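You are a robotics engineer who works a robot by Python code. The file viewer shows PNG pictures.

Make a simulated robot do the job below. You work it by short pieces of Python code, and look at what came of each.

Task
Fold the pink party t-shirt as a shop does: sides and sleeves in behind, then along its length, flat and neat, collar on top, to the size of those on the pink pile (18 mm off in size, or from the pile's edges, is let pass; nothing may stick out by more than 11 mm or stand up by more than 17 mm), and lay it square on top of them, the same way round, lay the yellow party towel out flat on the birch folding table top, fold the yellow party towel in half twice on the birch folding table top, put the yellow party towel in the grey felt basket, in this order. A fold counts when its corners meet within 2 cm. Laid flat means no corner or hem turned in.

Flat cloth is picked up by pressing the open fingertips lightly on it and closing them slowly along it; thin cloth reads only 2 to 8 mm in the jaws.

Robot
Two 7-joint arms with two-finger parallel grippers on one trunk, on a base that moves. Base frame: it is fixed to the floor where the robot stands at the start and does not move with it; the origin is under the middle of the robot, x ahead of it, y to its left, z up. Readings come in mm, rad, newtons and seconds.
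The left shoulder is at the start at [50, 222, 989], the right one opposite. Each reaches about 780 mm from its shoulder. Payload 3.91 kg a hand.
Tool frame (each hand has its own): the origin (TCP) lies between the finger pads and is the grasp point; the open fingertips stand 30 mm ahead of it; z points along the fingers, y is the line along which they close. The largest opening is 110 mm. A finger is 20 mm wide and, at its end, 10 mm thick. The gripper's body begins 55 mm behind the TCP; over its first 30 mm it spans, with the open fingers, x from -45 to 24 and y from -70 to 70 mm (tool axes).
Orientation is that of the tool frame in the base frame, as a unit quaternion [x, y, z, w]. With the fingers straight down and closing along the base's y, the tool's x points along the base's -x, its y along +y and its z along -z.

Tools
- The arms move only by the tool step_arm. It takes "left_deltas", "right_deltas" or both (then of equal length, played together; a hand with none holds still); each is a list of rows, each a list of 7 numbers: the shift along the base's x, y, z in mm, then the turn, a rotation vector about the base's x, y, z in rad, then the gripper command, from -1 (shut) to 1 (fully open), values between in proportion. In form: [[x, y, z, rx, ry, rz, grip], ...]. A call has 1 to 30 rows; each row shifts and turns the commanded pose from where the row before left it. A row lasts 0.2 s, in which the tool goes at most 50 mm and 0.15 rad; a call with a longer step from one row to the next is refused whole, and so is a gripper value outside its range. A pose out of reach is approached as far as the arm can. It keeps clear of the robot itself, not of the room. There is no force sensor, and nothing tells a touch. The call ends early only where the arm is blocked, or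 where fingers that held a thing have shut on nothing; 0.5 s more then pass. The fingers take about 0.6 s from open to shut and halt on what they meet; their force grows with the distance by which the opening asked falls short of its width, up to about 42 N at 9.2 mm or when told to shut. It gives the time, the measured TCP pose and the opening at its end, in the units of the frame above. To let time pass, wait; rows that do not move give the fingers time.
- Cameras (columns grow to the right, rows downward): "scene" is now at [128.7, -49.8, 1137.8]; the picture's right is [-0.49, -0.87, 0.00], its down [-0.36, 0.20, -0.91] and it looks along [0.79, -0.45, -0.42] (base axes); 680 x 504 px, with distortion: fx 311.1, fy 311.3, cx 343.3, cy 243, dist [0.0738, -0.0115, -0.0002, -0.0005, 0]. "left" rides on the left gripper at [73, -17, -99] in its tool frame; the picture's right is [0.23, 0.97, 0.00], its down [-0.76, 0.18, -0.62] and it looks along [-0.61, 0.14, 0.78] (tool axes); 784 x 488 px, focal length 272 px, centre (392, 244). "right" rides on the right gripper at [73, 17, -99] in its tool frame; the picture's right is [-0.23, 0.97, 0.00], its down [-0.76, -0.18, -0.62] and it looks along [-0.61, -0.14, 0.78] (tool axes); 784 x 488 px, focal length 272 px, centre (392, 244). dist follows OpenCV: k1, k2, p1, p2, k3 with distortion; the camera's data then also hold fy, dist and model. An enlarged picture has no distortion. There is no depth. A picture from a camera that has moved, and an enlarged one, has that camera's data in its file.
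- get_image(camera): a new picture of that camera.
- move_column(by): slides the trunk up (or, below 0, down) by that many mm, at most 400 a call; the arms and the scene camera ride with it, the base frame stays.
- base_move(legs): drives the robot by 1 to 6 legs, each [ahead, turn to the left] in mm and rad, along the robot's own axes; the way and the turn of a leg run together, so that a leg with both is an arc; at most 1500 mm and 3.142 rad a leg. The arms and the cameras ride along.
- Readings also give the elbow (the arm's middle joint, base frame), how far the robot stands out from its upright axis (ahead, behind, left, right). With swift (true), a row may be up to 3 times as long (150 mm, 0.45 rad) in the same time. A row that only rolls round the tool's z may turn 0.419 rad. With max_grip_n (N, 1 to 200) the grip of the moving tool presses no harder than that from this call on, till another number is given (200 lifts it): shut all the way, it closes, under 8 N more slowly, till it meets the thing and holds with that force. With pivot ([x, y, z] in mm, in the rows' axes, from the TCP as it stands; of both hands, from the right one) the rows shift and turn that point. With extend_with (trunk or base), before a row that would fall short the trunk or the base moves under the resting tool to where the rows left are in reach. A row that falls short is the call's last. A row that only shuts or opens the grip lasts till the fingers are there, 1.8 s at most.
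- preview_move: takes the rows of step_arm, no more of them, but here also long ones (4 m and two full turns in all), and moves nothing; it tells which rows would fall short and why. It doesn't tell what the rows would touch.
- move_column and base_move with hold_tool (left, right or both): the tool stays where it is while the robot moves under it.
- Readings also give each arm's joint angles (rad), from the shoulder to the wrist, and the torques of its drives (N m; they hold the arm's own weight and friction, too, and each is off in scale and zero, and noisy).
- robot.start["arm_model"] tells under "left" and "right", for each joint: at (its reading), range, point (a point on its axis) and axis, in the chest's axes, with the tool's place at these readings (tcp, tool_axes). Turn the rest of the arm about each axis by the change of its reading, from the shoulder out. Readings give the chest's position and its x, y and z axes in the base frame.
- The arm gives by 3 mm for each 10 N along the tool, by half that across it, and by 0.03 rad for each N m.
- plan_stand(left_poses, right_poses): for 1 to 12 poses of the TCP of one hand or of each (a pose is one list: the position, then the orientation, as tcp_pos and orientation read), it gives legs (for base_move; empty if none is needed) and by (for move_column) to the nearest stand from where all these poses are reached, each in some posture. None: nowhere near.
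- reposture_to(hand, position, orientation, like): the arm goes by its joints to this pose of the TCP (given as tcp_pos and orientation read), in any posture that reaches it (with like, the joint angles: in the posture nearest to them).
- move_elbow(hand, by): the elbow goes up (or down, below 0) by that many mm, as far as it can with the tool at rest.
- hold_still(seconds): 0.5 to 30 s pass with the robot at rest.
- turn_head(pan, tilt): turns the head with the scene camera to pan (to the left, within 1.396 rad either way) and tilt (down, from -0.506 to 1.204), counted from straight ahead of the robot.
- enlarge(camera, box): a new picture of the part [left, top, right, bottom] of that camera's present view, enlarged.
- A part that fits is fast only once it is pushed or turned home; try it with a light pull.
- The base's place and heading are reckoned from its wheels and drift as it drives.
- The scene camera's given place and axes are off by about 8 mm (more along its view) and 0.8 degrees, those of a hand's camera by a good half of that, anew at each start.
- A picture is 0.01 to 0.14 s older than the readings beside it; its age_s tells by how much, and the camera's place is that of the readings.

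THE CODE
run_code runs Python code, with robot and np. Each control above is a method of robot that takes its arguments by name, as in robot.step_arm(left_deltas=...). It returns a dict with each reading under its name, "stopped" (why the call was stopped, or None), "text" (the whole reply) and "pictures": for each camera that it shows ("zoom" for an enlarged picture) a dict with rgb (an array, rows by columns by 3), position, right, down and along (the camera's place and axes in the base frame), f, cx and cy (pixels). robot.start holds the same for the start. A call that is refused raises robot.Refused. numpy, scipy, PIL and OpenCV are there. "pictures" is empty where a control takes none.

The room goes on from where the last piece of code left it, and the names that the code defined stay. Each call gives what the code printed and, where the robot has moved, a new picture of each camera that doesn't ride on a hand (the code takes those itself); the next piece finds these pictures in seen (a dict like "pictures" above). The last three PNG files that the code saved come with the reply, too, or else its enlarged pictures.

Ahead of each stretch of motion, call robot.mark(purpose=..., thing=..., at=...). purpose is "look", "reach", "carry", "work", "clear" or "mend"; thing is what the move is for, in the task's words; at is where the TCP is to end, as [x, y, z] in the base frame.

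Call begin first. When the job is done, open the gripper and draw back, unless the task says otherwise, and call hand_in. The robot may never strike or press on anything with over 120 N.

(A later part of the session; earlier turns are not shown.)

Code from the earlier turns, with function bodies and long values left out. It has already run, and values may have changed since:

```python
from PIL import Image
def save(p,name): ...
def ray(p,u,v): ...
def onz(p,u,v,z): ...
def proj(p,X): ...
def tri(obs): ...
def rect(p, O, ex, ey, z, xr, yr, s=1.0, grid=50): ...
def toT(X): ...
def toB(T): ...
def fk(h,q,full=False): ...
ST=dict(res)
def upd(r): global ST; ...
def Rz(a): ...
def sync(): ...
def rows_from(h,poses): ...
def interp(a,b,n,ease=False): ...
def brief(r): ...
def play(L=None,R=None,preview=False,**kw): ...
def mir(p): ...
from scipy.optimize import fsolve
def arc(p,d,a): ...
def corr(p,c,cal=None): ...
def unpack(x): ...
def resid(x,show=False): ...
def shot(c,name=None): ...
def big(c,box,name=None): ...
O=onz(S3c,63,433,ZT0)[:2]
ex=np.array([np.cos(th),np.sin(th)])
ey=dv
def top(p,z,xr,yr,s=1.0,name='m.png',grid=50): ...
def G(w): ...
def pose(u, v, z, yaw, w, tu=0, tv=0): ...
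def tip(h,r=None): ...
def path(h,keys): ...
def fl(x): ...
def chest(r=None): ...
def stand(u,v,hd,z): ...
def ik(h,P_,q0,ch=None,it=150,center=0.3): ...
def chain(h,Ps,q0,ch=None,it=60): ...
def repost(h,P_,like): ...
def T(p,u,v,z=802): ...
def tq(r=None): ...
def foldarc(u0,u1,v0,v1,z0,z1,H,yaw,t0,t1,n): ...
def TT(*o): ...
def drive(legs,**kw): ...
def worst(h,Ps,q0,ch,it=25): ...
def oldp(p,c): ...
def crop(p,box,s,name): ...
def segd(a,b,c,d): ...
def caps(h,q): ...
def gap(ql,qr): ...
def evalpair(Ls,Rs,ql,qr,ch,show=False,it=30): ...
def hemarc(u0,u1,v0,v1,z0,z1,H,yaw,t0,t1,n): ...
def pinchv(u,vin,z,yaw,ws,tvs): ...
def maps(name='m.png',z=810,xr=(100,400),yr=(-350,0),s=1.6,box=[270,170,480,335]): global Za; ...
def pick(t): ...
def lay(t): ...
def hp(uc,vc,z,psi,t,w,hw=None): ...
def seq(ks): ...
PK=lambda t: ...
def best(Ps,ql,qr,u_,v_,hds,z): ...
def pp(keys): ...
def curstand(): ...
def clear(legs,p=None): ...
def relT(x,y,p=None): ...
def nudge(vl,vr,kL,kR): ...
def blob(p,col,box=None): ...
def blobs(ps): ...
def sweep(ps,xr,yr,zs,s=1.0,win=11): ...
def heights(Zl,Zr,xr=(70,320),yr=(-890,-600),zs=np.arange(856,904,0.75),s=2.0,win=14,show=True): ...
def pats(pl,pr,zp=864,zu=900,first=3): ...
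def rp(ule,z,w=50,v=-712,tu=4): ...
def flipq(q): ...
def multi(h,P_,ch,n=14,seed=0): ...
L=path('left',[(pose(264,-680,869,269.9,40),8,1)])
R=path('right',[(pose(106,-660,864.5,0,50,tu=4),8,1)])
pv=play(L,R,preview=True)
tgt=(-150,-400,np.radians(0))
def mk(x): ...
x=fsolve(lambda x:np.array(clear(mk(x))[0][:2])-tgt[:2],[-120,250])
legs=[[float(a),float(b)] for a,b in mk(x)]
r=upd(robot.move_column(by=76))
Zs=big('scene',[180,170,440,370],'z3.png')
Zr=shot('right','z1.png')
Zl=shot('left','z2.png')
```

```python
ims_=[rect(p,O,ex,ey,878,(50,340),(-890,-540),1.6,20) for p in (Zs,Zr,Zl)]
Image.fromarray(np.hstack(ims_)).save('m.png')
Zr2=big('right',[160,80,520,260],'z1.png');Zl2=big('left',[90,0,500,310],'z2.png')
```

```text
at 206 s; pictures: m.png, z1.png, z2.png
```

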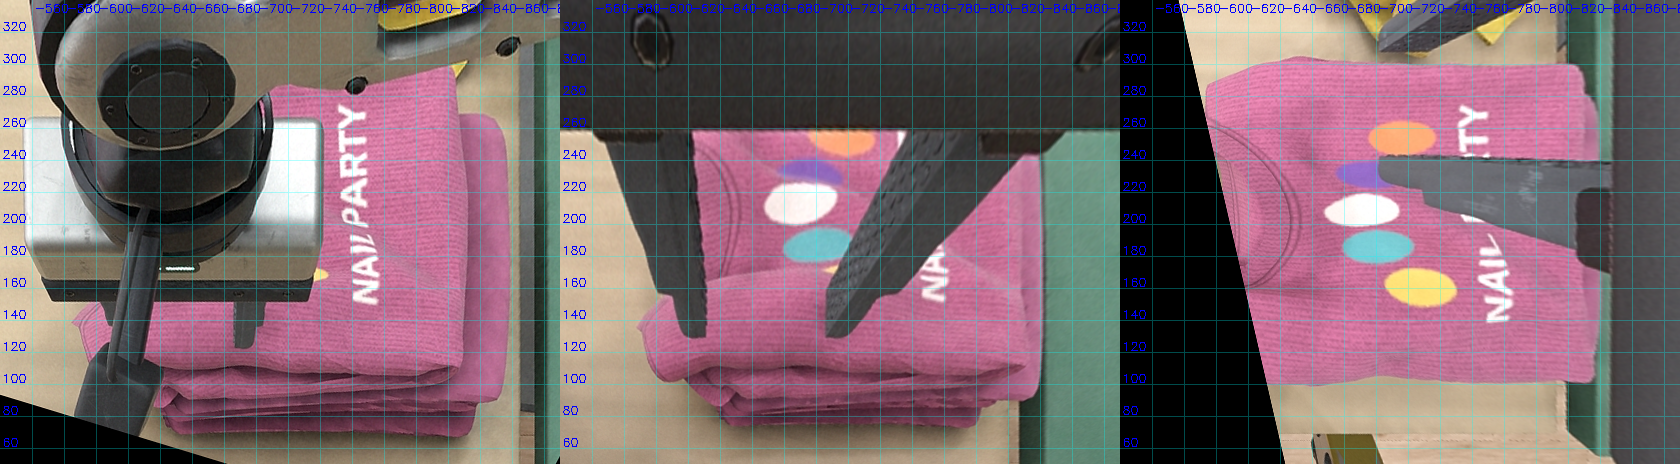

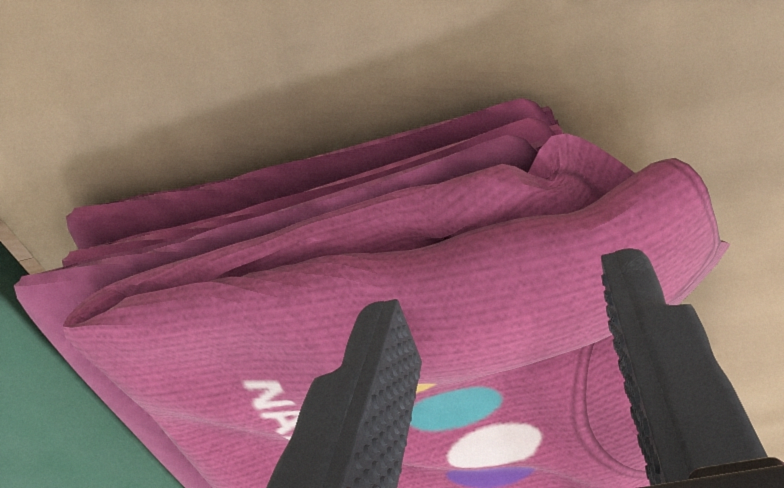

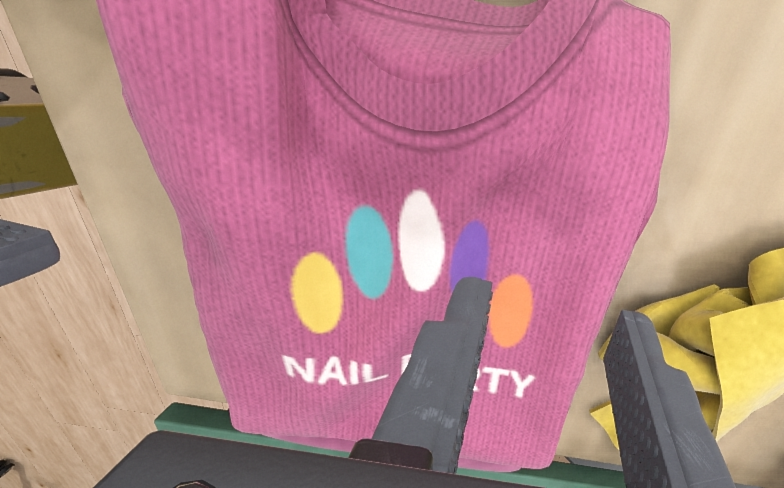

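```python
print('N top-left',TT((Zl2,283,356),(Zs,430,319),(Zr2,246,381)))
print('N bot-left',TT((Zl2,290,377),(Zs,452,313)))
print('Y top right',TT((Zl2,535,373),(Zs,373,184)))
for px,py in [(300,425),(380,396),(440,372),(520,356),(600,339)]:
    print([np.round(T(Zr2,px,py,z)) for z in(885,895,905,915)])
print('yellow',[np.round(T(Zl2,316,292,z)) for z in(875,885,895,905)])
print('teal',TT((Zl2,369,252),(Zr2,455,408)),'white',TT((Zl2,421,241),(Zr2,494,445)))
H,Q=heights(Zl2,Zs,xr=(70,320),yr=(-890,-560),zs=np.arange(850,920,0.75))
```

```text
N top-left (array([ 144.1, -761. ,  891.6]), [2.9, 4.9, 6.8])
N bot-left (array([ 147. , -772.5,  889.2]), [1.2, 1.2])
Y top right (array([ 274.6, -752. ,  875.9]), [0.2, 0.2])
[array([ 174., -764.,  885.]), array([ 166., -757.,  895.]), array([ 158., -750.,  905.]), array([ 149., -743.,  915.])]
[array([ 167., -725.,  885.]), array([ 159., -721.,  895.]), array([ 151., -716.,  905.]), array([ 143., -711.,  915.])]
[array([ 161., -698.,  885.]), array([ 153., -695.,  895.]), array([ 146., -692.,  905.]), array([ 138., -689.,  915.])]
[array([ 161., -666.,  885.]), array([ 153., -665.,  895.]), array([ 146., -664.,  905.]), array([ 138., -662.,  915.])]
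[array([ 160., -636.,  885.]), array([ 152., -636.,  895.]), array([ 145., -636.,  905.]), array([ 137., -637.,  915.])]
yellow [array([ 159., -728.,  875.]), array([ 164., -722.,  885.]), array([ 168., -716.,  895.]), array([ 173., -710.,  905.])]
teal (array([ 186.3, -699.7,  878.6]), [0.1, 0.1]) white (array([ 209.6, -688.3,  881.2]), [0.2, 0.2])
offsets [0.25 0.26 0.26 0.26 0.26 0.25 0.24 0.23 0.22 0.22 0.21]
     -630 -650 -670 -690 -710 -730 -750 -770 -790 -810 -830 -850 -870
 295    .    .    .    .    .    .    .    .    .    .   82   62   60
 280    .    .    .    .    .   82   81   82   84   87   85   65   59
 265    .    .    .    .    .   79   78   80   83   87   79   64   60
 250  104    .    .  107   52   76   78   80   83   87   78   64   60
 235    .    .    .    .   53    .    .   80    .  116   98   74   60
 220    .    .    .    .   54    .    .   88    .  116   70   73   60
 205   60    .    .   50   66   69    .    .    .  118   70   84   74
 190   60    .    .   75    .    .   88   85   75  120   70   90   78
 175    .   78    .    .    .    .   86   88   89   77   95   93   82
 160    .    .    .    .    .    .   88   90   91   80   95   96   86
 145    .    .    .    .    .    .   91   90   88   89   96  100   50
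 130    .    .    .    .    .   94   93   89   88   88   97  103   94
 115    .    .    .    .    .   92    .    .    .   89   97   63   98
 100  112    .    .    .    .    .    .    .    .   96   70  112   58
at 206 s; pictures: m.png
```

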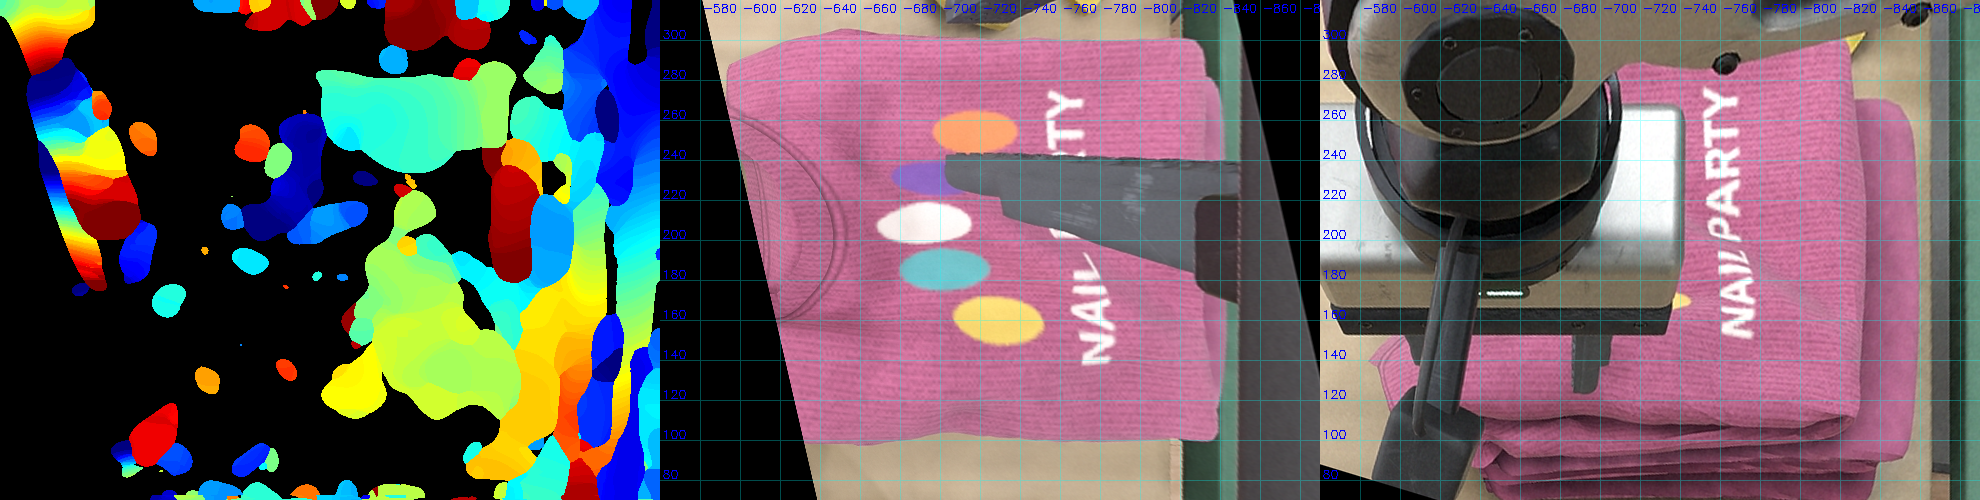

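```python
robot.mark(purpose='mend',thing='pink party t-shirt',at=fl(toB([200,-400,980])))
r=drive(legs)
r=upd(robot.turn_head(pan=-0.35,tilt=0.95))
```

```text
t 214.2 stopped None
  left [743.8, -417.0, 975.8] w 40.0 q [1.772, 0.211, -2.093, 1.454, 1.845, -1.127, -0.3] elb [687.9, -159.0, 1284.0]
  right [586.9, -370.6, 971.1] w 48.8 q [1.525, 0.143, -1.785, 1.95, 1.377, -1.389, 1.695] elb [539.0, -650.0, 1217.0]
  chest [282.5, -311.2, 1234.6] base [282.2, -309.6, -0.307]
  stand [-156.19 -385.51    0.  ] -2.412920179053651
at 215 s; pictures: scene
```

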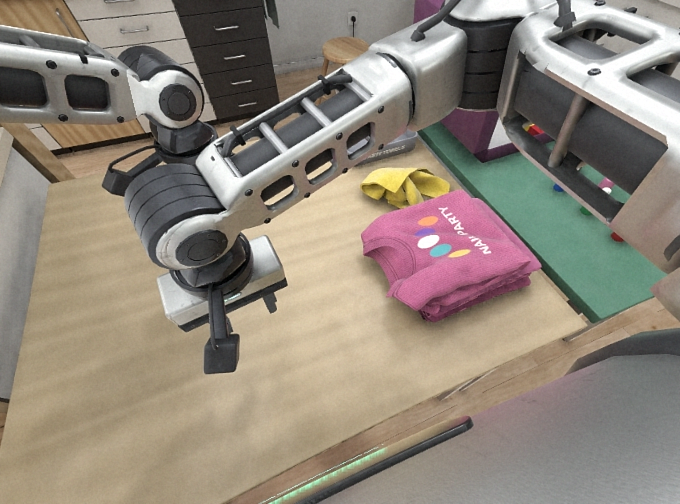

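```python
S=shot('scene');Zs=big('scene',[340,160,560,340],'z1.png');Lp=shot('left','l.png')
top(S,800.4,(-60,760),(-950,60),0.9,'m.png')
```

```text
at 215 s; pictures: z1.png, l.png, m.png
```

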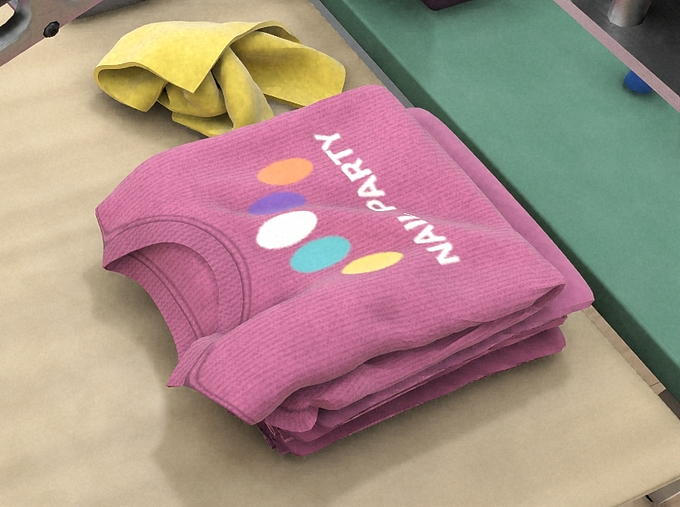

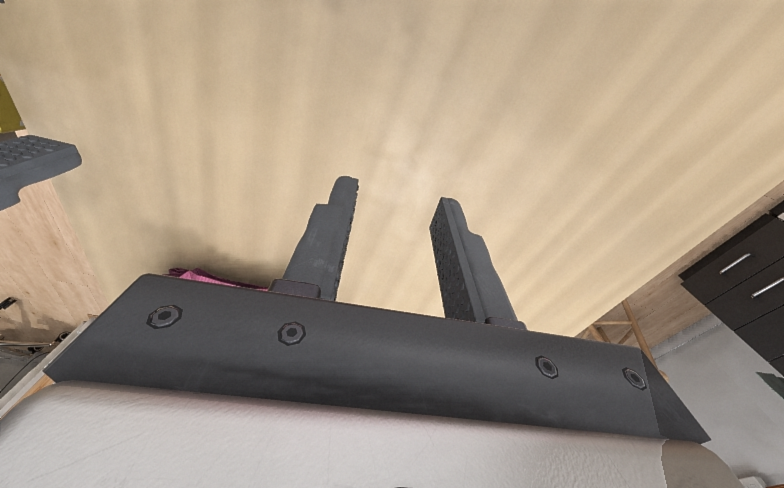

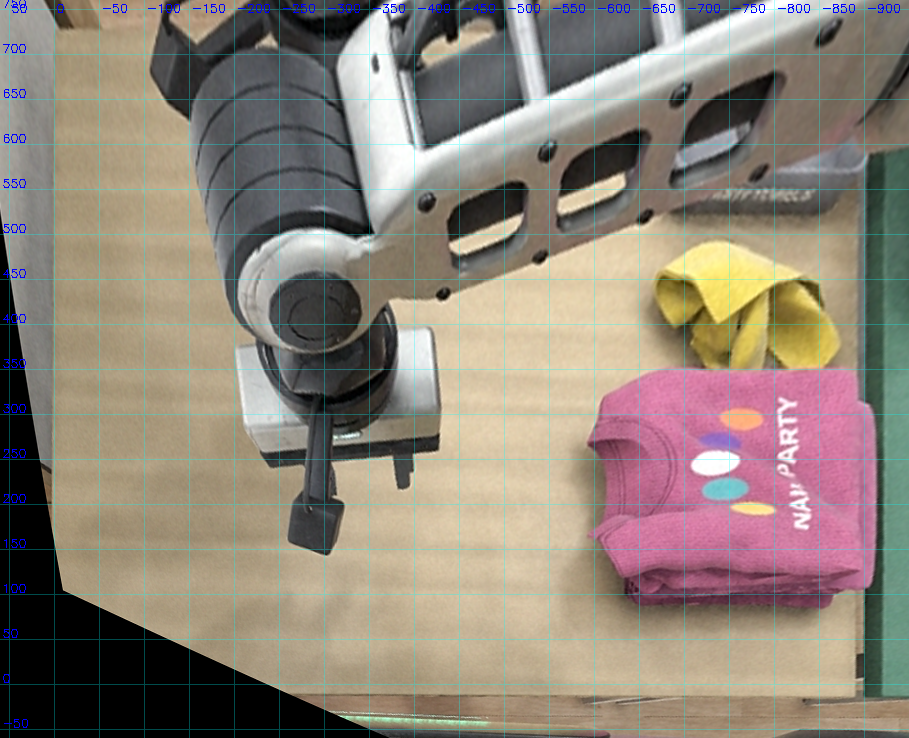

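```python
print('teal',T(Zs,320,254,878.6),'white',T(Zs,286,229,881.2))
for nm,(px,py) in dict(farneck=(104,268),farsh=(97,209),nearneck=(166,385),nearsh=(250,424),hemc=(312,428),foldnear=(563,284),foldfar=(385,86)).items():
    print(nm,[np.round(T(Zs,px,py,z)) for z in(850,865,880,895)])
print('near neck',TT((Zs,166,385),(Zr2,729,246)),'near sh',TT((Zs,250,424),(Zr2,690,163)),'hem corner',TT((Zs,305,429),(Zr2,560,136)))
print('far sh',TT((Zs,97,209),(Zl2,668,22)))
```

```text
teal [ 178.14 -697.67  878.6 ] white [ 201.86 -686.62  881.2 ]
farneck [array([ 238., -576.,  850.]), array([ 229., -571.,  865.]), array([ 220., -567.,  880.]), array([ 212., -562.,  895.])]
farsh [array([ 284., -592.,  850.]), array([ 274., -587.,  865.]), array([ 264., -582.,  880.]), array([ 254., -576.,  895.])]
nearneck [array([ 146., -575.,  850.]), array([ 140., -571.,  865.]), array([ 134., -566.,  880.]), array([ 128., -561.,  895.])]
nearsh [array([ 104., -610.,  850.]), array([  99., -604.,  865.]), array([  95., -598.,  880.]), array([  90., -592.,  895.])]
hemc [array([  88., -642.,  850.]), array([  84., -635.,  865.]), array([  80., -628.,  880.]), array([  76., -622.,  895.])]
foldnear [array([ 110., -849.,  850.]), array([ 105., -836.,  865.]), array([ 101., -823.,  880.]), array([  96., -810.,  895.])]
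foldfar [array([ 307., -849.,  850.]), array([ 296., -835.,  865.]), array([ 286., -822.,  880.]), array([ 275., -809.,  895.])]
near neck (array([ 150.5, -577.7,  847.9]), [3.8, 3.8]) near sh (array([  99.6, -599.6,  879.2]), [4.3, 4.3]) hem corner (array([  91.3, -636.8,  855.1]), [3.7, 3.7])
far sh (array([ 292.6, -593.8,  840.8]), [2.9, 2.9])
at 215 s; pictures: none, as the robot has not moved
```

```python
print(tip('left'),tip('right'))
def hq(uc,Pv,Pz,t,w,hw=70):
    # two-hand pose at psi=0 given by the lower finger's inner tip edge
    a=np.radians(abs(t));s=-np.sign(t)
    return hp(uc,Pv-s*w/2*np.cos(a),Pz+w/2*np.sin(a),0,t,w,hw)
def cur(): return np.array(ST['left_joint angles']),np.array(ST['right_joint angles'])
K1=(pose(250,-280,950,285,60),pose(200,-490,950,85,60))
K2=hp(200,-450,930,-35,-25,90,85)
K3=hq(192,-535,832,-60,104)
L,R=pp([(K1,11),(K2,8),(K3,8,1)])
print(evalpair(L,R,*cur(),chest(),True))
pv=play(L,R,preview=True)
```

```text
[ 317.64 -368.77  945.8 ] [ 156.07 -364.68  941.17]
0 [ 1.51  0.34 -1.71  1.5   1.52 -1.41 -0.24] 0.0 [ 194. -100. 1213.] | [ 1.53  0.18 -1.79  1.97  1.38 -1.38  1.54] 0.0 [ 179. -659. 1219.] gap 68
1 [ 1.51  0.37 -1.71  1.55  1.51 -1.41 -0.21] 0.0 [ 191.  -90. 1214.] | [ 1.53  0.23 -1.79  1.99  1.39 -1.38  1.39] 0.0 [ 177. -672. 1220.] gap 61
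2 [ 1.51  0.4  -1.71  1.6   1.51 -1.41 -0.18] 0.0 [ 189.  -81. 1214.] | [ 1.53  0.27 -1.78  2.    1.39 -1.38  1.23] 0.0 [ 174. -684. 1220.] gap 57
3 [ 1.51  0.43 -1.71  1.64  1.5  -1.41 -0.15] 0.0 [ 186.  -72. 1215.] | [ 1.53  0.31 -1.78  2.01  1.4  -1.38  1.08] 0.0 [ 171. -697. 1219.] gap 56
4 [ 1.51  0.47 -1.71  1.68  1.5  -1.41 -0.13] 0.0 [ 183.  -63. 1215.] | [ 1.53  0.36 -1.78  2.02  1.4  -1.38  0.92] 0.0 [ 167. -708. 1219.] gap 58
5 [ 1.51  0.5  -1.71  1.72  1.49 -1.41 -0.1 ] 0.0 [ 179.  -54. 1216.] | [ 1.53  0.4  -1.77  2.03  1.41 -1.38  0.75] 0.0 [ 163. -720. 1219.] gap 64
6 [ 1.51  0.53 -1.71  1.77  1.49 -1.41 -0.08] 0.0 [ 175.  -45. 1216.] | [ 1.53  0.43 -1.77  2.03  1.42 -1.38  0.59] 0.0 [ 158. -730. 1219.] gap 72
7 [ 1.51  0.56 -1.72  1.8   1.48 -1.41 -0.06] 0.0 [ 171.  -36. 1216.] | [ 1.53  0.47 -1.76  2.03  1.42 -1.39  0.43] 0.0 [ 154. -741. 1219.] gap 83
8 [ 1.51  0.6  -1.72  1.84  1.47 -1.41 -0.04] 0.0 [ 167.  -28. 1217.] | [ 1.53  0.51 -1.76  2.03  1.43 -1.39  0.27] 0.0 [ 149. -750. 1219.] gap 96
9 [ 1.51  0.63 -1.72  1.88  1.47 -1.41 -0.02] 0.0 [ 162.  -19. 1217.] | [ 1.53  0.54 -1.75  2.03  1.44 -1.4   0.1 ] 0.0 [ 144. -759. 1219.] gap 110
10 [ 1.51  0.66 -1.72  1.92  1.46 -1.41  0.  ] 0.0 [ 157.  -11. 1217.] | [ 1.53  0.58 -1.75  2.03  1.45 -1.4  -0.06] 0.0 [ 139. -768. 1220.] gap 126
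11 [ 1.49  0.65 -1.7   1.94  1.49 -1.39  0.11] 0.0 [ 158.  -13. 1211.] | [ 1.52  0.55 -1.75  1.94  1.51 -1.42 -0.25] 0.0 [ 143. -760. 1219.] gap 110
12 [ 1.45  0.65 -1.68  1.96  1.5  -1.37  0.22] 0.0 [ 158.  -14. 1203.] | [ 1.52  0.51 -1.75  1.85  1.57 -1.45 -0.44] 0.0 [ 148. -751. 1218.] gap 96
13 [ 1.41  0.64 -1.65  1.99  1.5  -1.34  0.34] 0.0 [ 157.  -16. 1193.] | [ 1.52  0.47 -1.76  1.75  1.62 -1.48 -0.62] 0.0 [ 154. -739. 1218.] gap 86
14 [ 1.37  0.64 -1.62  2.01  1.5  -1.31  0.45] 0.0 [ 156.  -17. 1183.] | [ 1.53  0.42 -1.79  1.66  1.67 -1.51 -0.8 ] 0.0 [ 160. -726. 1219.] gap 80
15 [ 1.32  0.63 -1.59  2.04  1.48 -1.28  0.57] 0.0 [ 154.  -18. 1171.] | [ 1.54  0.36 -1.82  1.56  1.72 -1.55 -0.98] 0.0 [ 166. -711. 1221.] gap 79
16 [ 1.26  0.63 -1.57  2.08  1.45 -1.25  0.69] 0.0 [ 152.  -20. 1158.] | [ 1.55  0.3  -1.85  1.45  1.75 -1.59 -1.16] 0.0 [ 172. -694. 1222.] gap 82
17 [ 1.2   0.62 -1.54  2.11  1.4  -1.21  0.82] 0.0 [ 148.  -22. 1144.] | [ 1.55  0.24 -1.88  1.35  1.77 -1.63 -1.33] 0.0 [ 176. -676. 1222.] gap 90
18 [ 1.14  0.61 -1.52  2.14  1.34 -1.18  0.94] 0.0 [ 144.  -24. 1129.] | [ 1.55  0.18 -1.91  1.24  1.79 -1.67 -1.51] 0.0 [ 180. -657. 1220.] gap 101
19 [ 1.08  0.59 -1.49  2.13  1.3  -1.14  0.98] 0.0 [ 138.  -27. 1115.] | [ 1.54  0.14 -1.94  1.22  1.77 -1.69 -1.55] 0.0 [ 181. -648. 1219.] gap 96
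20 [ 1.    0.58 -1.46  2.11  1.22 -1.08  1.03] 0.0 [ 130.  -31. 1095.] | [ 1.53  0.1  -1.99  1.19  1.75 -1.73 -1.59] 0.0 [ 182. -635. 1215.] gap 90
21 [ 0.9   0.55 -1.43  2.09  1.13 -1.01  1.1 ] 0.0 [ 118.  -38. 1072.] | [ 1.52  0.05 -2.04  1.15  1.71 -1.76 -1.65] 0.0 [ 182. -621. 1210.] gap 84
22 [ 0.78  0.51 -1.39  2.06  1.02 -0.93  1.16] 0.0 [ 102.  -47. 1047.] | [ 1.49 -0.   -2.1   1.12  1.67 -1.8  -1.71] 0.0 [ 182. -606. 1202.] gap 78
23 [ 0.67  0.47 -1.36  2.02  0.9  -0.85  1.22] 0.0 [  82.  -58. 1022.] | [ 1.46 -0.04 -2.14  1.09  1.61 -1.84 -1.76] 0.0 [ 180. -594. 1191.] gap 74
24 [ 0.56  0.42 -1.33  1.98  0.79 -0.76  1.28] 0.0 [  62.  -70. 1001.] | [ 1.42 -0.08 -2.18  1.07  1.54 -1.88 -1.82] 0.0 [ 177. -584. 1179.] gap 72
25 [ 0.48  0.38 -1.3   1.93  0.7  -0.68  1.33] 0.0 [ 43. -82. 985.] | [ 1.38 -0.1  -2.21  1.05  1.48 -1.91 -1.86] 0.0 [ 174. -577. 1168.] gap 71
26 [ 0.42  0.34 -1.28  1.89  0.63 -0.63  1.35] 0.0 [ 28. -92. 974.] | [ 1.36 -0.12 -2.23  1.04  1.43 -1.93 -1.89] 0.0 [ 171. -573. 1160.] gap 71
err 0 margin 0.08 R6@26 gap 56
every row is in reach
at 215 s; pictures: scene
```

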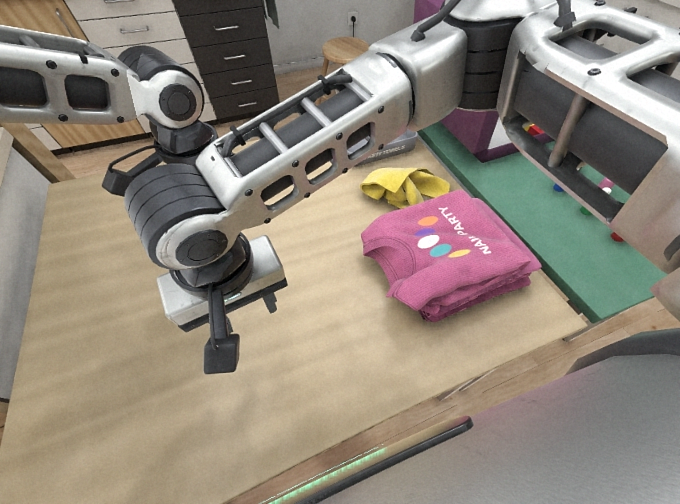

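```python
robot.mark(purpose='reach',thing='pink party t-shirt',at=fl(K3[0][0]))
r=play(L,R);tq()
Lp=shot('left','l.png');Rp=shot('right','r.png')
```

```text
err left [ 0.92  0.24 -0.05] [ 0.01  0.   -0.  ]
 err right [ 0.85  0.34 -0.45] [-0. -0. -0.]
t 221.4 stopped None
  left [509.4, -525.8, 891.9] w 104.0 q [0.78, 0.372, -1.667, 1.885, 0.375, -0.457, 1.944] elb [614.0, -90.0, 1032.0]
  right [650.5, -564.0, 891.5] w 104.5 q [1.361, -0.131, -2.258, 1.03, 1.45, -1.916, -1.89] elb [550.0, -573.0, 1162.0]
  chest [282.6, -311.4, 1235.3] base [282.2, -309.7, -0.307]
  tips [ 122.72 -560.45  876.82] [ 262.73 -560.48  876.63] 
  tq [8.12, -0.67, 4.91, 4.45, 0.05, 0.7, -0.04] [13.33, -0.62, 2.83, -0.99, -0.04, -0.78, 0.11]
at 221 s; pictures: scene, l.png, r.png
```

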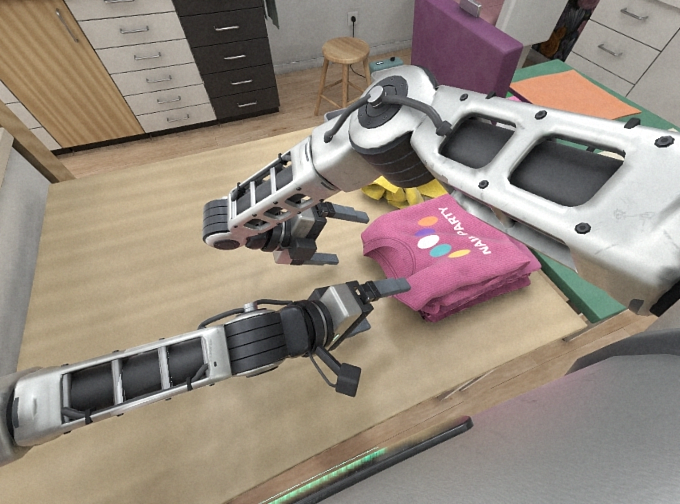

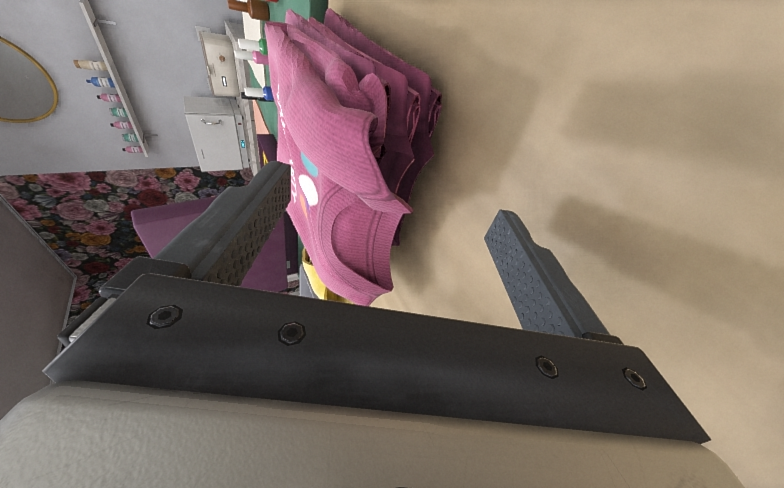

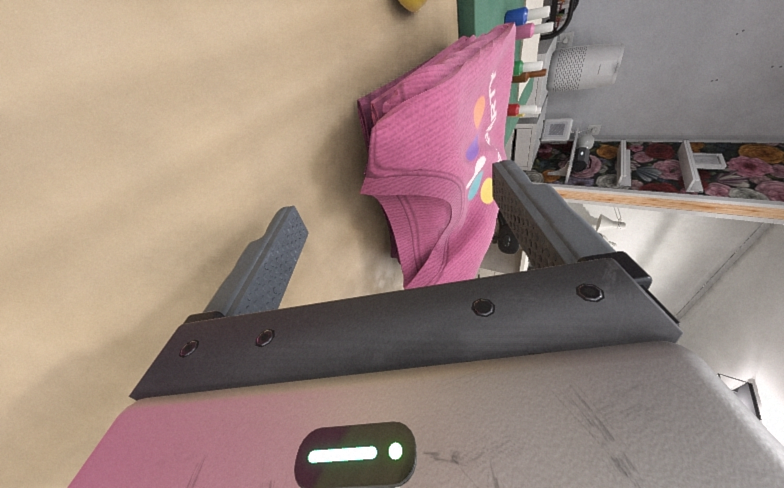

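```python
def rot(p,k,name): Image.fromarray(np.rot90(p['rgb'],k).copy()).save(name)
Zl=big('left',[250,0,480,320],'z1.png');Zr=big('right',[330,10,540,300],'z2.png')
print(Zl['rgb'].shape,Zr['rgb'].shape)
```

```text
(488, 784, 3) (488, 784, 3)
at 221 s; pictures: z1.png, z2.png
```

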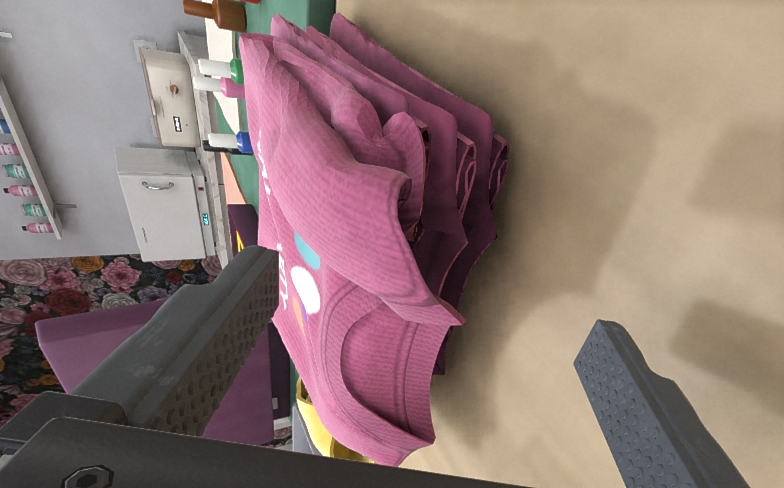

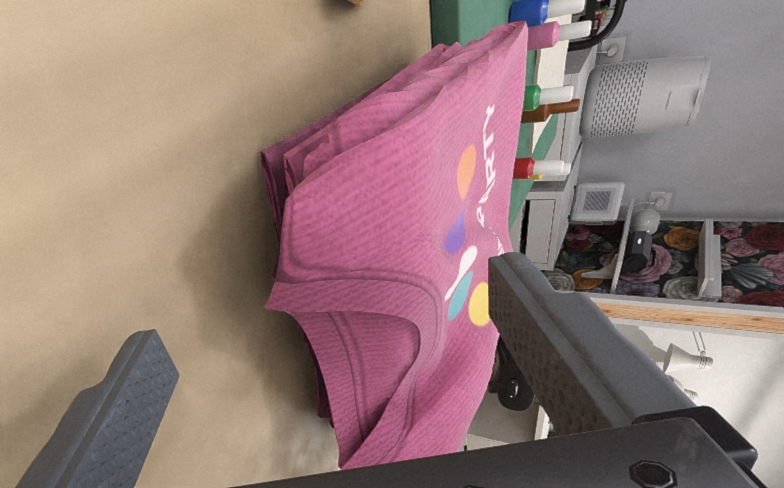

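```python
Zl3=big('left',[335,55,445,215],'z1.png');Zr3=big('right',[345,75,425,205],'z2.png')
print('near neck',TT((Zl,465,321),(Zr,341,467),(Zs,166,385)))
print('far neck',TT((Zl,434,441),(Zr,266,308),(Zs,104,268)))
print('near sh',TT((Zl,408,176),(Zs,250,424)),'far sh',TT((Zr,286,201),(Zs,97,209)))
print('hem corner',TT((Zl,405,113),(Zs,308,429)))
for px,py in[(424,150),(424,190),(418,225)]:print([np.round(T(Zl,px,py,z)) for z in(850,856,862)])
for px,py in[(335,118),(335,150),(302,170)]:print([np.round(T(Zr,px,py,z)) for z in(845,855,865)])
```

```text
near neck (array([ 145.7, -576.7,  849.1]), [0.8, 1.1, 1.1])
far neck (array([ 246.6, -581.4,  834.6]), [0.1, 0.3, 0.2])
near sh (array([  95.2, -599.7,  876. ]), [0.9, 0.9]) far sh (array([ 285.3, -593.5,  849.7]), [1.1, 1.1])
hem corner (array([  84.4, -634.1,  862.5]), [0.3, 0.3])
[array([  97., -635.,  850.]), array([  94., -625.,  856.]), array([  91., -616.,  862.])]
[array([ 112., -629.,  850.]), array([ 108., -619.,  856.]), array([ 103., -610.,  862.])]
[array([ 128., -627.,  850.]), array([ 122., -618.,  856.]), array([ 117., -609.,  862.])]
[array([ 295., -648.,  845.]), array([ 300., -630.,  855.]), array([ 305., -613.,  865.])]
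[array([ 285., -643.,  845.]), array([ 290., -626.,  855.]), array([ 296., -609.,  865.])]
[array([ 288., -616.,  845.]), array([ 293., -602.,  855.]), array([ 299., -587.,  865.])]
at 221 s; pictures: z1.png, z2.png
```

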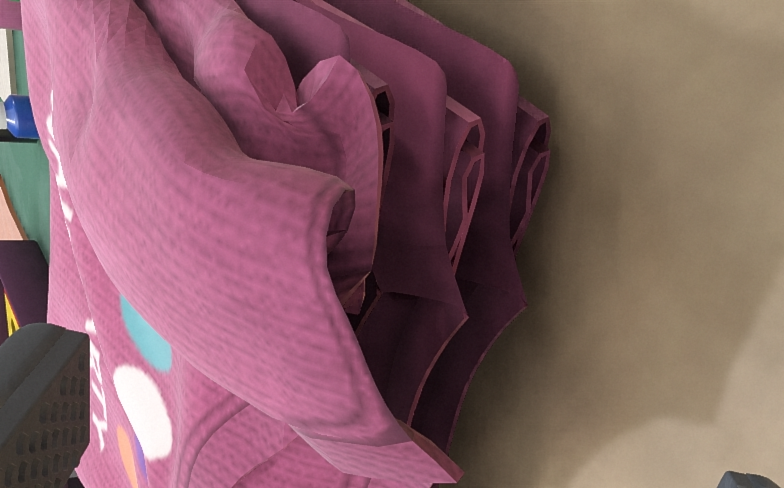

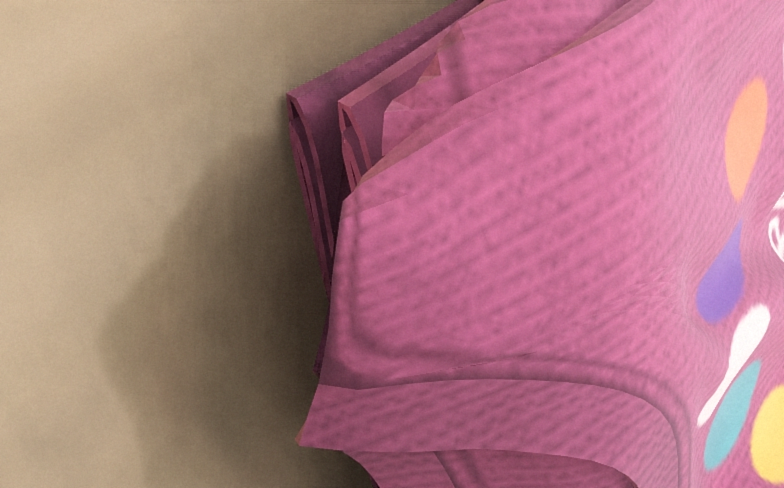

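```python
robot.mark(purpose='reach',thing='pink party t-shirt',at=fl(hq(192,-606,868,-60,0)[0][0]))
def hq2(Pl,Pr,t,wl,wr,ul=120,ur=262): return hq(ul+70,*Pl,t,wl)[0],hq(ur-70,*Pr,t,wr)[1]
L,R=pp([(hq2((-565,830),(-565,820),-60,104,104),2),(hq2((-604,832),(-601,820),-60,104,104),3),(hq2((-604,855),(-600,848),-60,85,85),3),(hq2((-608,870),(-606,866),-60,35,35),4),(hq2((-608,872),(-607,870),-60,0,0),4)])
L+=L[-1:]*2;R+=R[-1:]*2
pv=play(L,R,preview=True)
if 'every row' in pv['text']:
    play(L,R);tq()
    Zl=big('left',[250,40,520,300],'z1.png');Zr=big('right',[280,40,550,300],'z2.png')
```

```text
every row is in reach
 err left [ 0.46  0.68 -0.42] [ 0.01 -0.   -0.  ]
 err right [ 0.5  -0.27 -0.22] [-0. -0. -0.]
t 225.4 stopped None
  left [494.7, -570.2, 886.5] w 3.0 q [0.759, 0.215, -1.656, 1.754, 0.358, -0.485, 1.953] elb [603.0, -134.0, 1019.0]
  right [638.1, -609.0, 884.7] w 3.8 q [1.398, -0.014, -2.304, 1.154, 1.433, -1.855, -1.869] elb [546.0, -608.0, 1170.0]
  chest [282.5, -311.4, 1234.1] base [282.2, -309.7, -0.307]
  tips [ 120.2  -607.16  871.46] [ 262.54 -607.16  869.83] 
  tq [8.57, -2.12, 4.85, 4.23, 0.0, 0.63, 0.03] [12.27, -0.62, 2.67, -0.77, 0.09, -0.45, 0.09]
at 225 s; pictures: scene, z1.png, z2.png
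```

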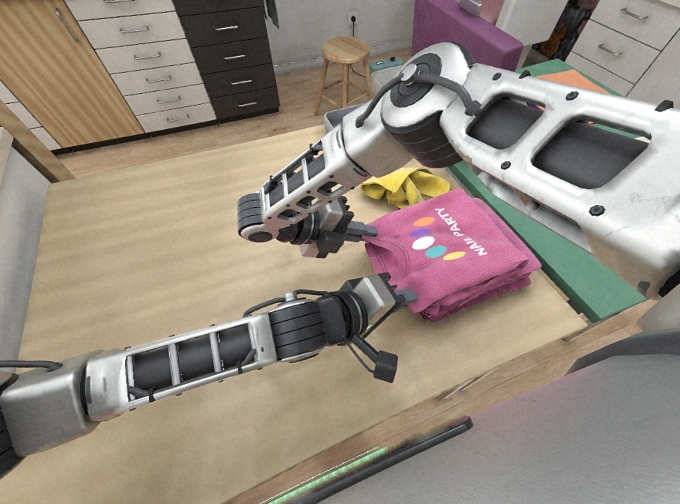

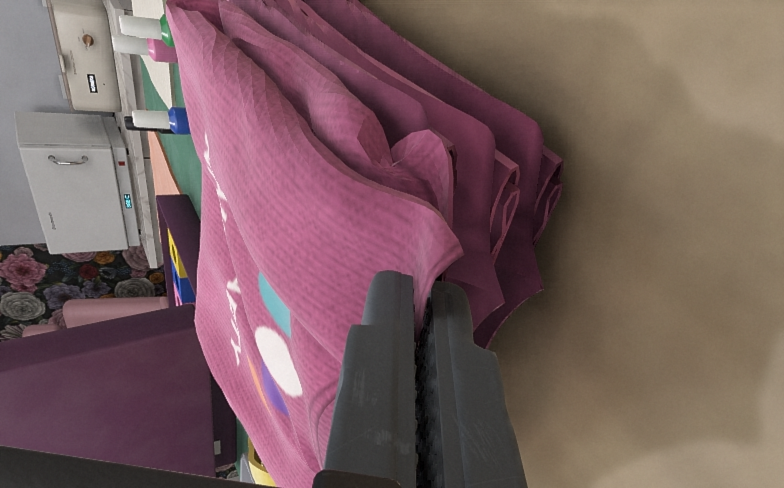

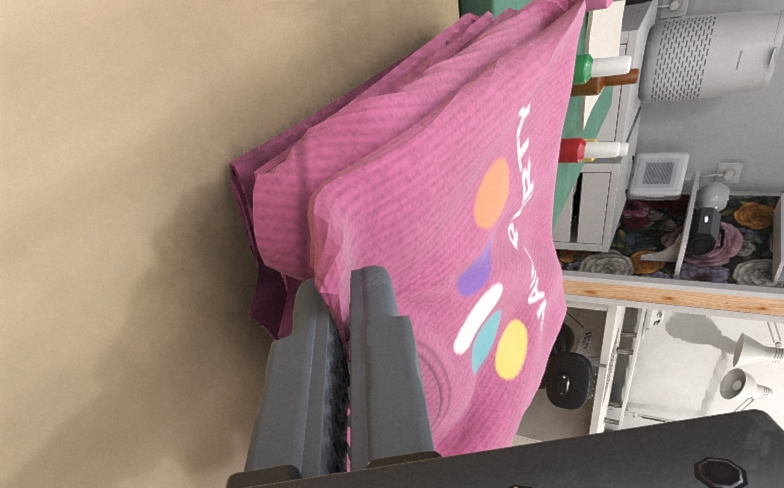

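```python
robot.mark(purpose='mend',thing='pink party t-shirt',at=fl(hq(192,-574,876,-60,0)[0][0]))
L,R=pp([(hq2((-574,876),(-575,876),-60,0,0,116,262),5,1)])
play(L,R);tq()
Zl=big('left',[250,40,520,300],'z1.png');Zr=big('right',[280,40,550,300],'z2.png');Zs=big('scene',[320,170,550,350],'z3.png')
```

```text
err left [ 1.02 -0.08 -0.42] [ 0.01 -0.   -0.  ]
 err right [ 0.92 -0.15 -0.52] [ 0.   -0.01 -0.  ]
t 226.9 stopped None
  left [500.3, -537.1, 890.5] w 3.0 q [0.752, 0.328, -1.651, 1.866, 0.356, -0.485, 1.939] elb [607.0, -100.0, 1022.0]
  right [646.9, -578.0, 890.4] w 3.5 q [1.379, -0.091, -2.269, 1.08, 1.449, -1.899, -1.878] elb [550.0, -585.0, 1165.0]
  chest [282.6, -311.6, 1234.0] base [282.2, -309.7, -0.307]
  tips [ 116.94 -573.75  875.46] [ 262.96 -574.87  875.41] 
  tq [8.62, -1.37, 4.65, 4.1, 0.04, 0.8, -0.01] [12.36, -1.37, 2.61, -0.94, -0.11, -0.87, 0.06]
at 227 s; pictures: scene, z1.png, z2.png, z3.png
```

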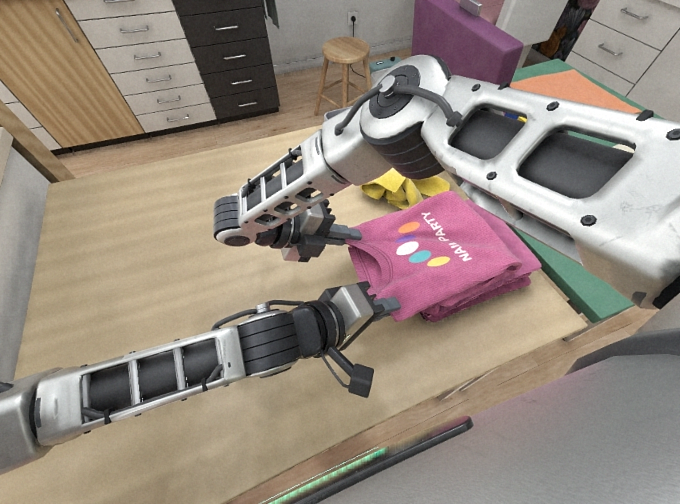

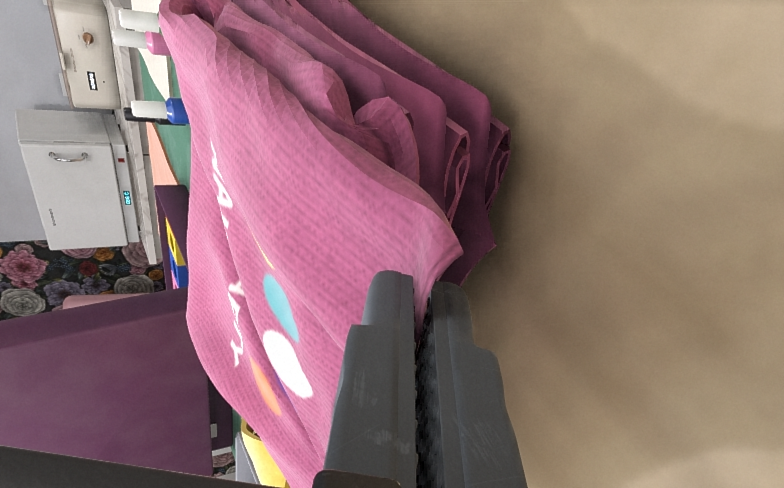

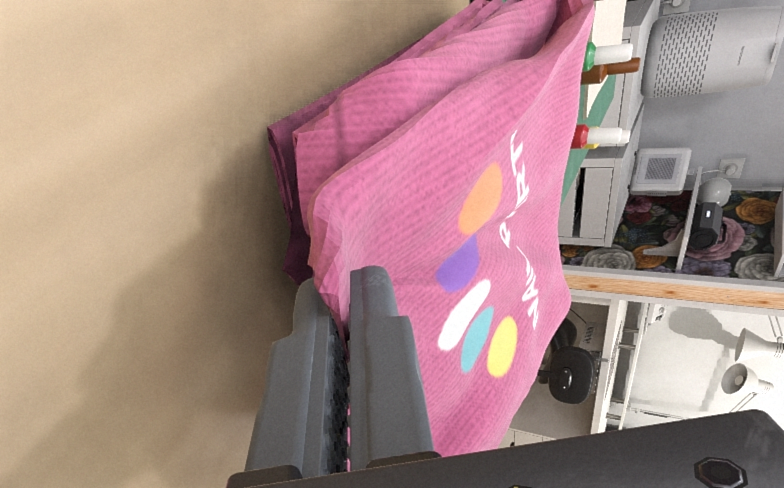

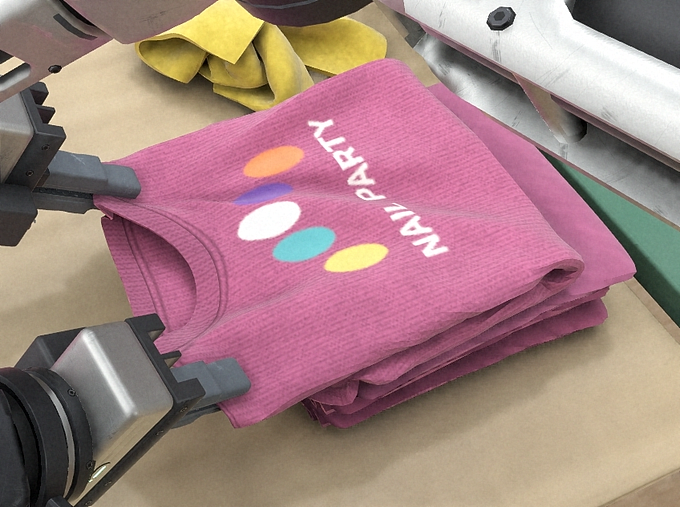

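```python
for px,py in[(297,133),(303,190)]:print([np.round(T(Zr,px,py,z)) for z in(845,850,855,860)])
HW=73
ks=[(190,-600,880,0,-60,0),(190,-680,1000,0,-35,0),(190,-700,1130,0,-5,0),(190,-660,1260,-5,25,0),(200,-600,1350,-15,45,0),(260,-480,1360,-50,60,0),(380,-380,1340,-90,70,0),(440,-380,1290,-90,65,0),(380,-380,1200,-90,55,0),(280,-380,1100,-90,45,0)]
Ls,Rs=seq(ks)
print(evalpair(Ls,Rs,*cur(),chest(),True,it=80))
```

```text
[array([ 296., -611.,  845.]), array([ 298., -605.,  850.]), array([ 300., -599.,  855.]), array([ 303., -593.,  860.])]
[array([ 280., -606.,  845.]), array([ 283., -600.,  850.]), array([ 286., -594.,  855.]), array([ 289., -588.,  860.])]
0 [ 0.47  0.22 -1.35  1.81  0.54 -0.64  1.48] 0.0 [  44. -127.  974.] | [ 1.4  -0.01 -2.25  1.17  1.41 -1.9  -1.87] 0.0 [ 177. -606. 1171.] gap 77
1 [ 1.21 -0.27 -1.5   1.61  0.93 -1.2   1.95] 0.0 [ 164. -277. 1136.] | [ 1.83  0.58 -2.11  1.74  1.53 -1.74 -2.06] 0.0 [ 131. -771. 1291.] gap 73
2 [ 2.04 -0.4  -1.55  0.94  1.92 -1.49  1.66] 141.0 [ 135. -312. 1356.] | [ 2.08  0.92 -1.88  1.67  1.87 -1.77 -2.47] 0.0 [  49. -844. 1323.] gap 10
3 [ 2.44 -0.4  -1.66  0.38  2.2  -2.01  1.18] 237.0 [  71. -309. 1437.] | [ 2.09  0.96 -1.59  1.39  2.26 -1.87 -2.47] 0.0 [  37. -851. 1327.] gap 152
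4 [ 2.65 -0.4  -1.88  0.21  2.05 -2.01  0.57] 258.1 [  29. -307. 1466.] | [ 1.92  0.93 -1.13  1.34  2.3  -1.77 -2.16] 0.0 [  54. -846. 1308.] gap 205
5 [ 2.75 -0.18 -1.77  1.5   1.84 -1.88  0.46] 0.0 [  16. -244. 1500.] | [ 1.83  0.99 -1.05  1.87  1.81 -1.18 -1.33] 0.0 [  44. -858. 1290.] gap 77
6 [ 2.13  0.68 -1.54  2.02  0.94 -1.39 -0.18] 0.0 [ 118.   -5. 1363.] | [ 2.06  0.53 -1.48  1.93  0.91 -1.38 -0.2 ] 0.0 [ 115. -753. 1362.] gap 77
7 [ 1.94  0.63 -1.52  1.84  0.88 -1.3  -0.29] 0.0 [ 145.  -18. 1325.] | [ 1.92  0.47 -1.51  1.74  0.87 -1.26 -0.29] 0.0 [ 137. -740. 1329.] gap 77
8 [ 1.86  0.7  -1.56  2.08  0.92 -1.39 -0.13] 0.0 [ 143.   -2. 1303.] | [ 1.84  0.54 -1.56  1.98  0.91 -1.36 -0.13] 0.0 [ 136. -757. 1306.] gap 77
9 [ 1.81  0.71 -1.72  2.4   0.91 -1.47  0.18] 0.0 [ 143.    2. 1288.] | [ 1.81  0.55 -1.71  2.3   0.91 -1.44  0.18] 0.0 [ 136. -762. 1294.] gap 77
err 335 margin 0.00 L2@2 gap 10
at 227 s; pictures: none, as the robot has not moved
```

```python
robot.mark(purpose='mend',thing='pink party t-shirt',at=fl(hq(333,-598,878,-60,0)[0][0]))
f_=lambda P,w:hq2((-574,876),P,-60,0,w,116,263)[1]
R=path('right',[(f_((-574,856),62),3),(f_((-592,852),62),3),(f_((-598,872),36),3),(f_((-600,878),0),4)]);R+=R[-1:]*2
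play(None,R)
Zr=big('right',[280,40,550,300],'z2.png');Zs=big('scene',[320,170,550,350],'z3.png')
```

```text
err right [ 1.1  -0.16 -0.82] [ 0.    0.01 -0.  ]
t 230.0 stopped None
  left [500.4, -537.1, 890.4] w 3.0 q [0.75, 0.328, -1.651, 1.864, 0.356, -0.483, 1.939] elb [607.0, -100.0, 1023.0]
  right [641.5, -602.4, 892.1] w 3.2 q [1.407, -0.028, -2.292, 1.147, 1.445, -1.871, -1.88] elb [547.0, -604.0, 1173.0]
  chest [282.6, -311.5, 1234.6] base [282.2, -309.7, -0.307]
at 230 s; pictures: scene, z2.png, z3.png
```

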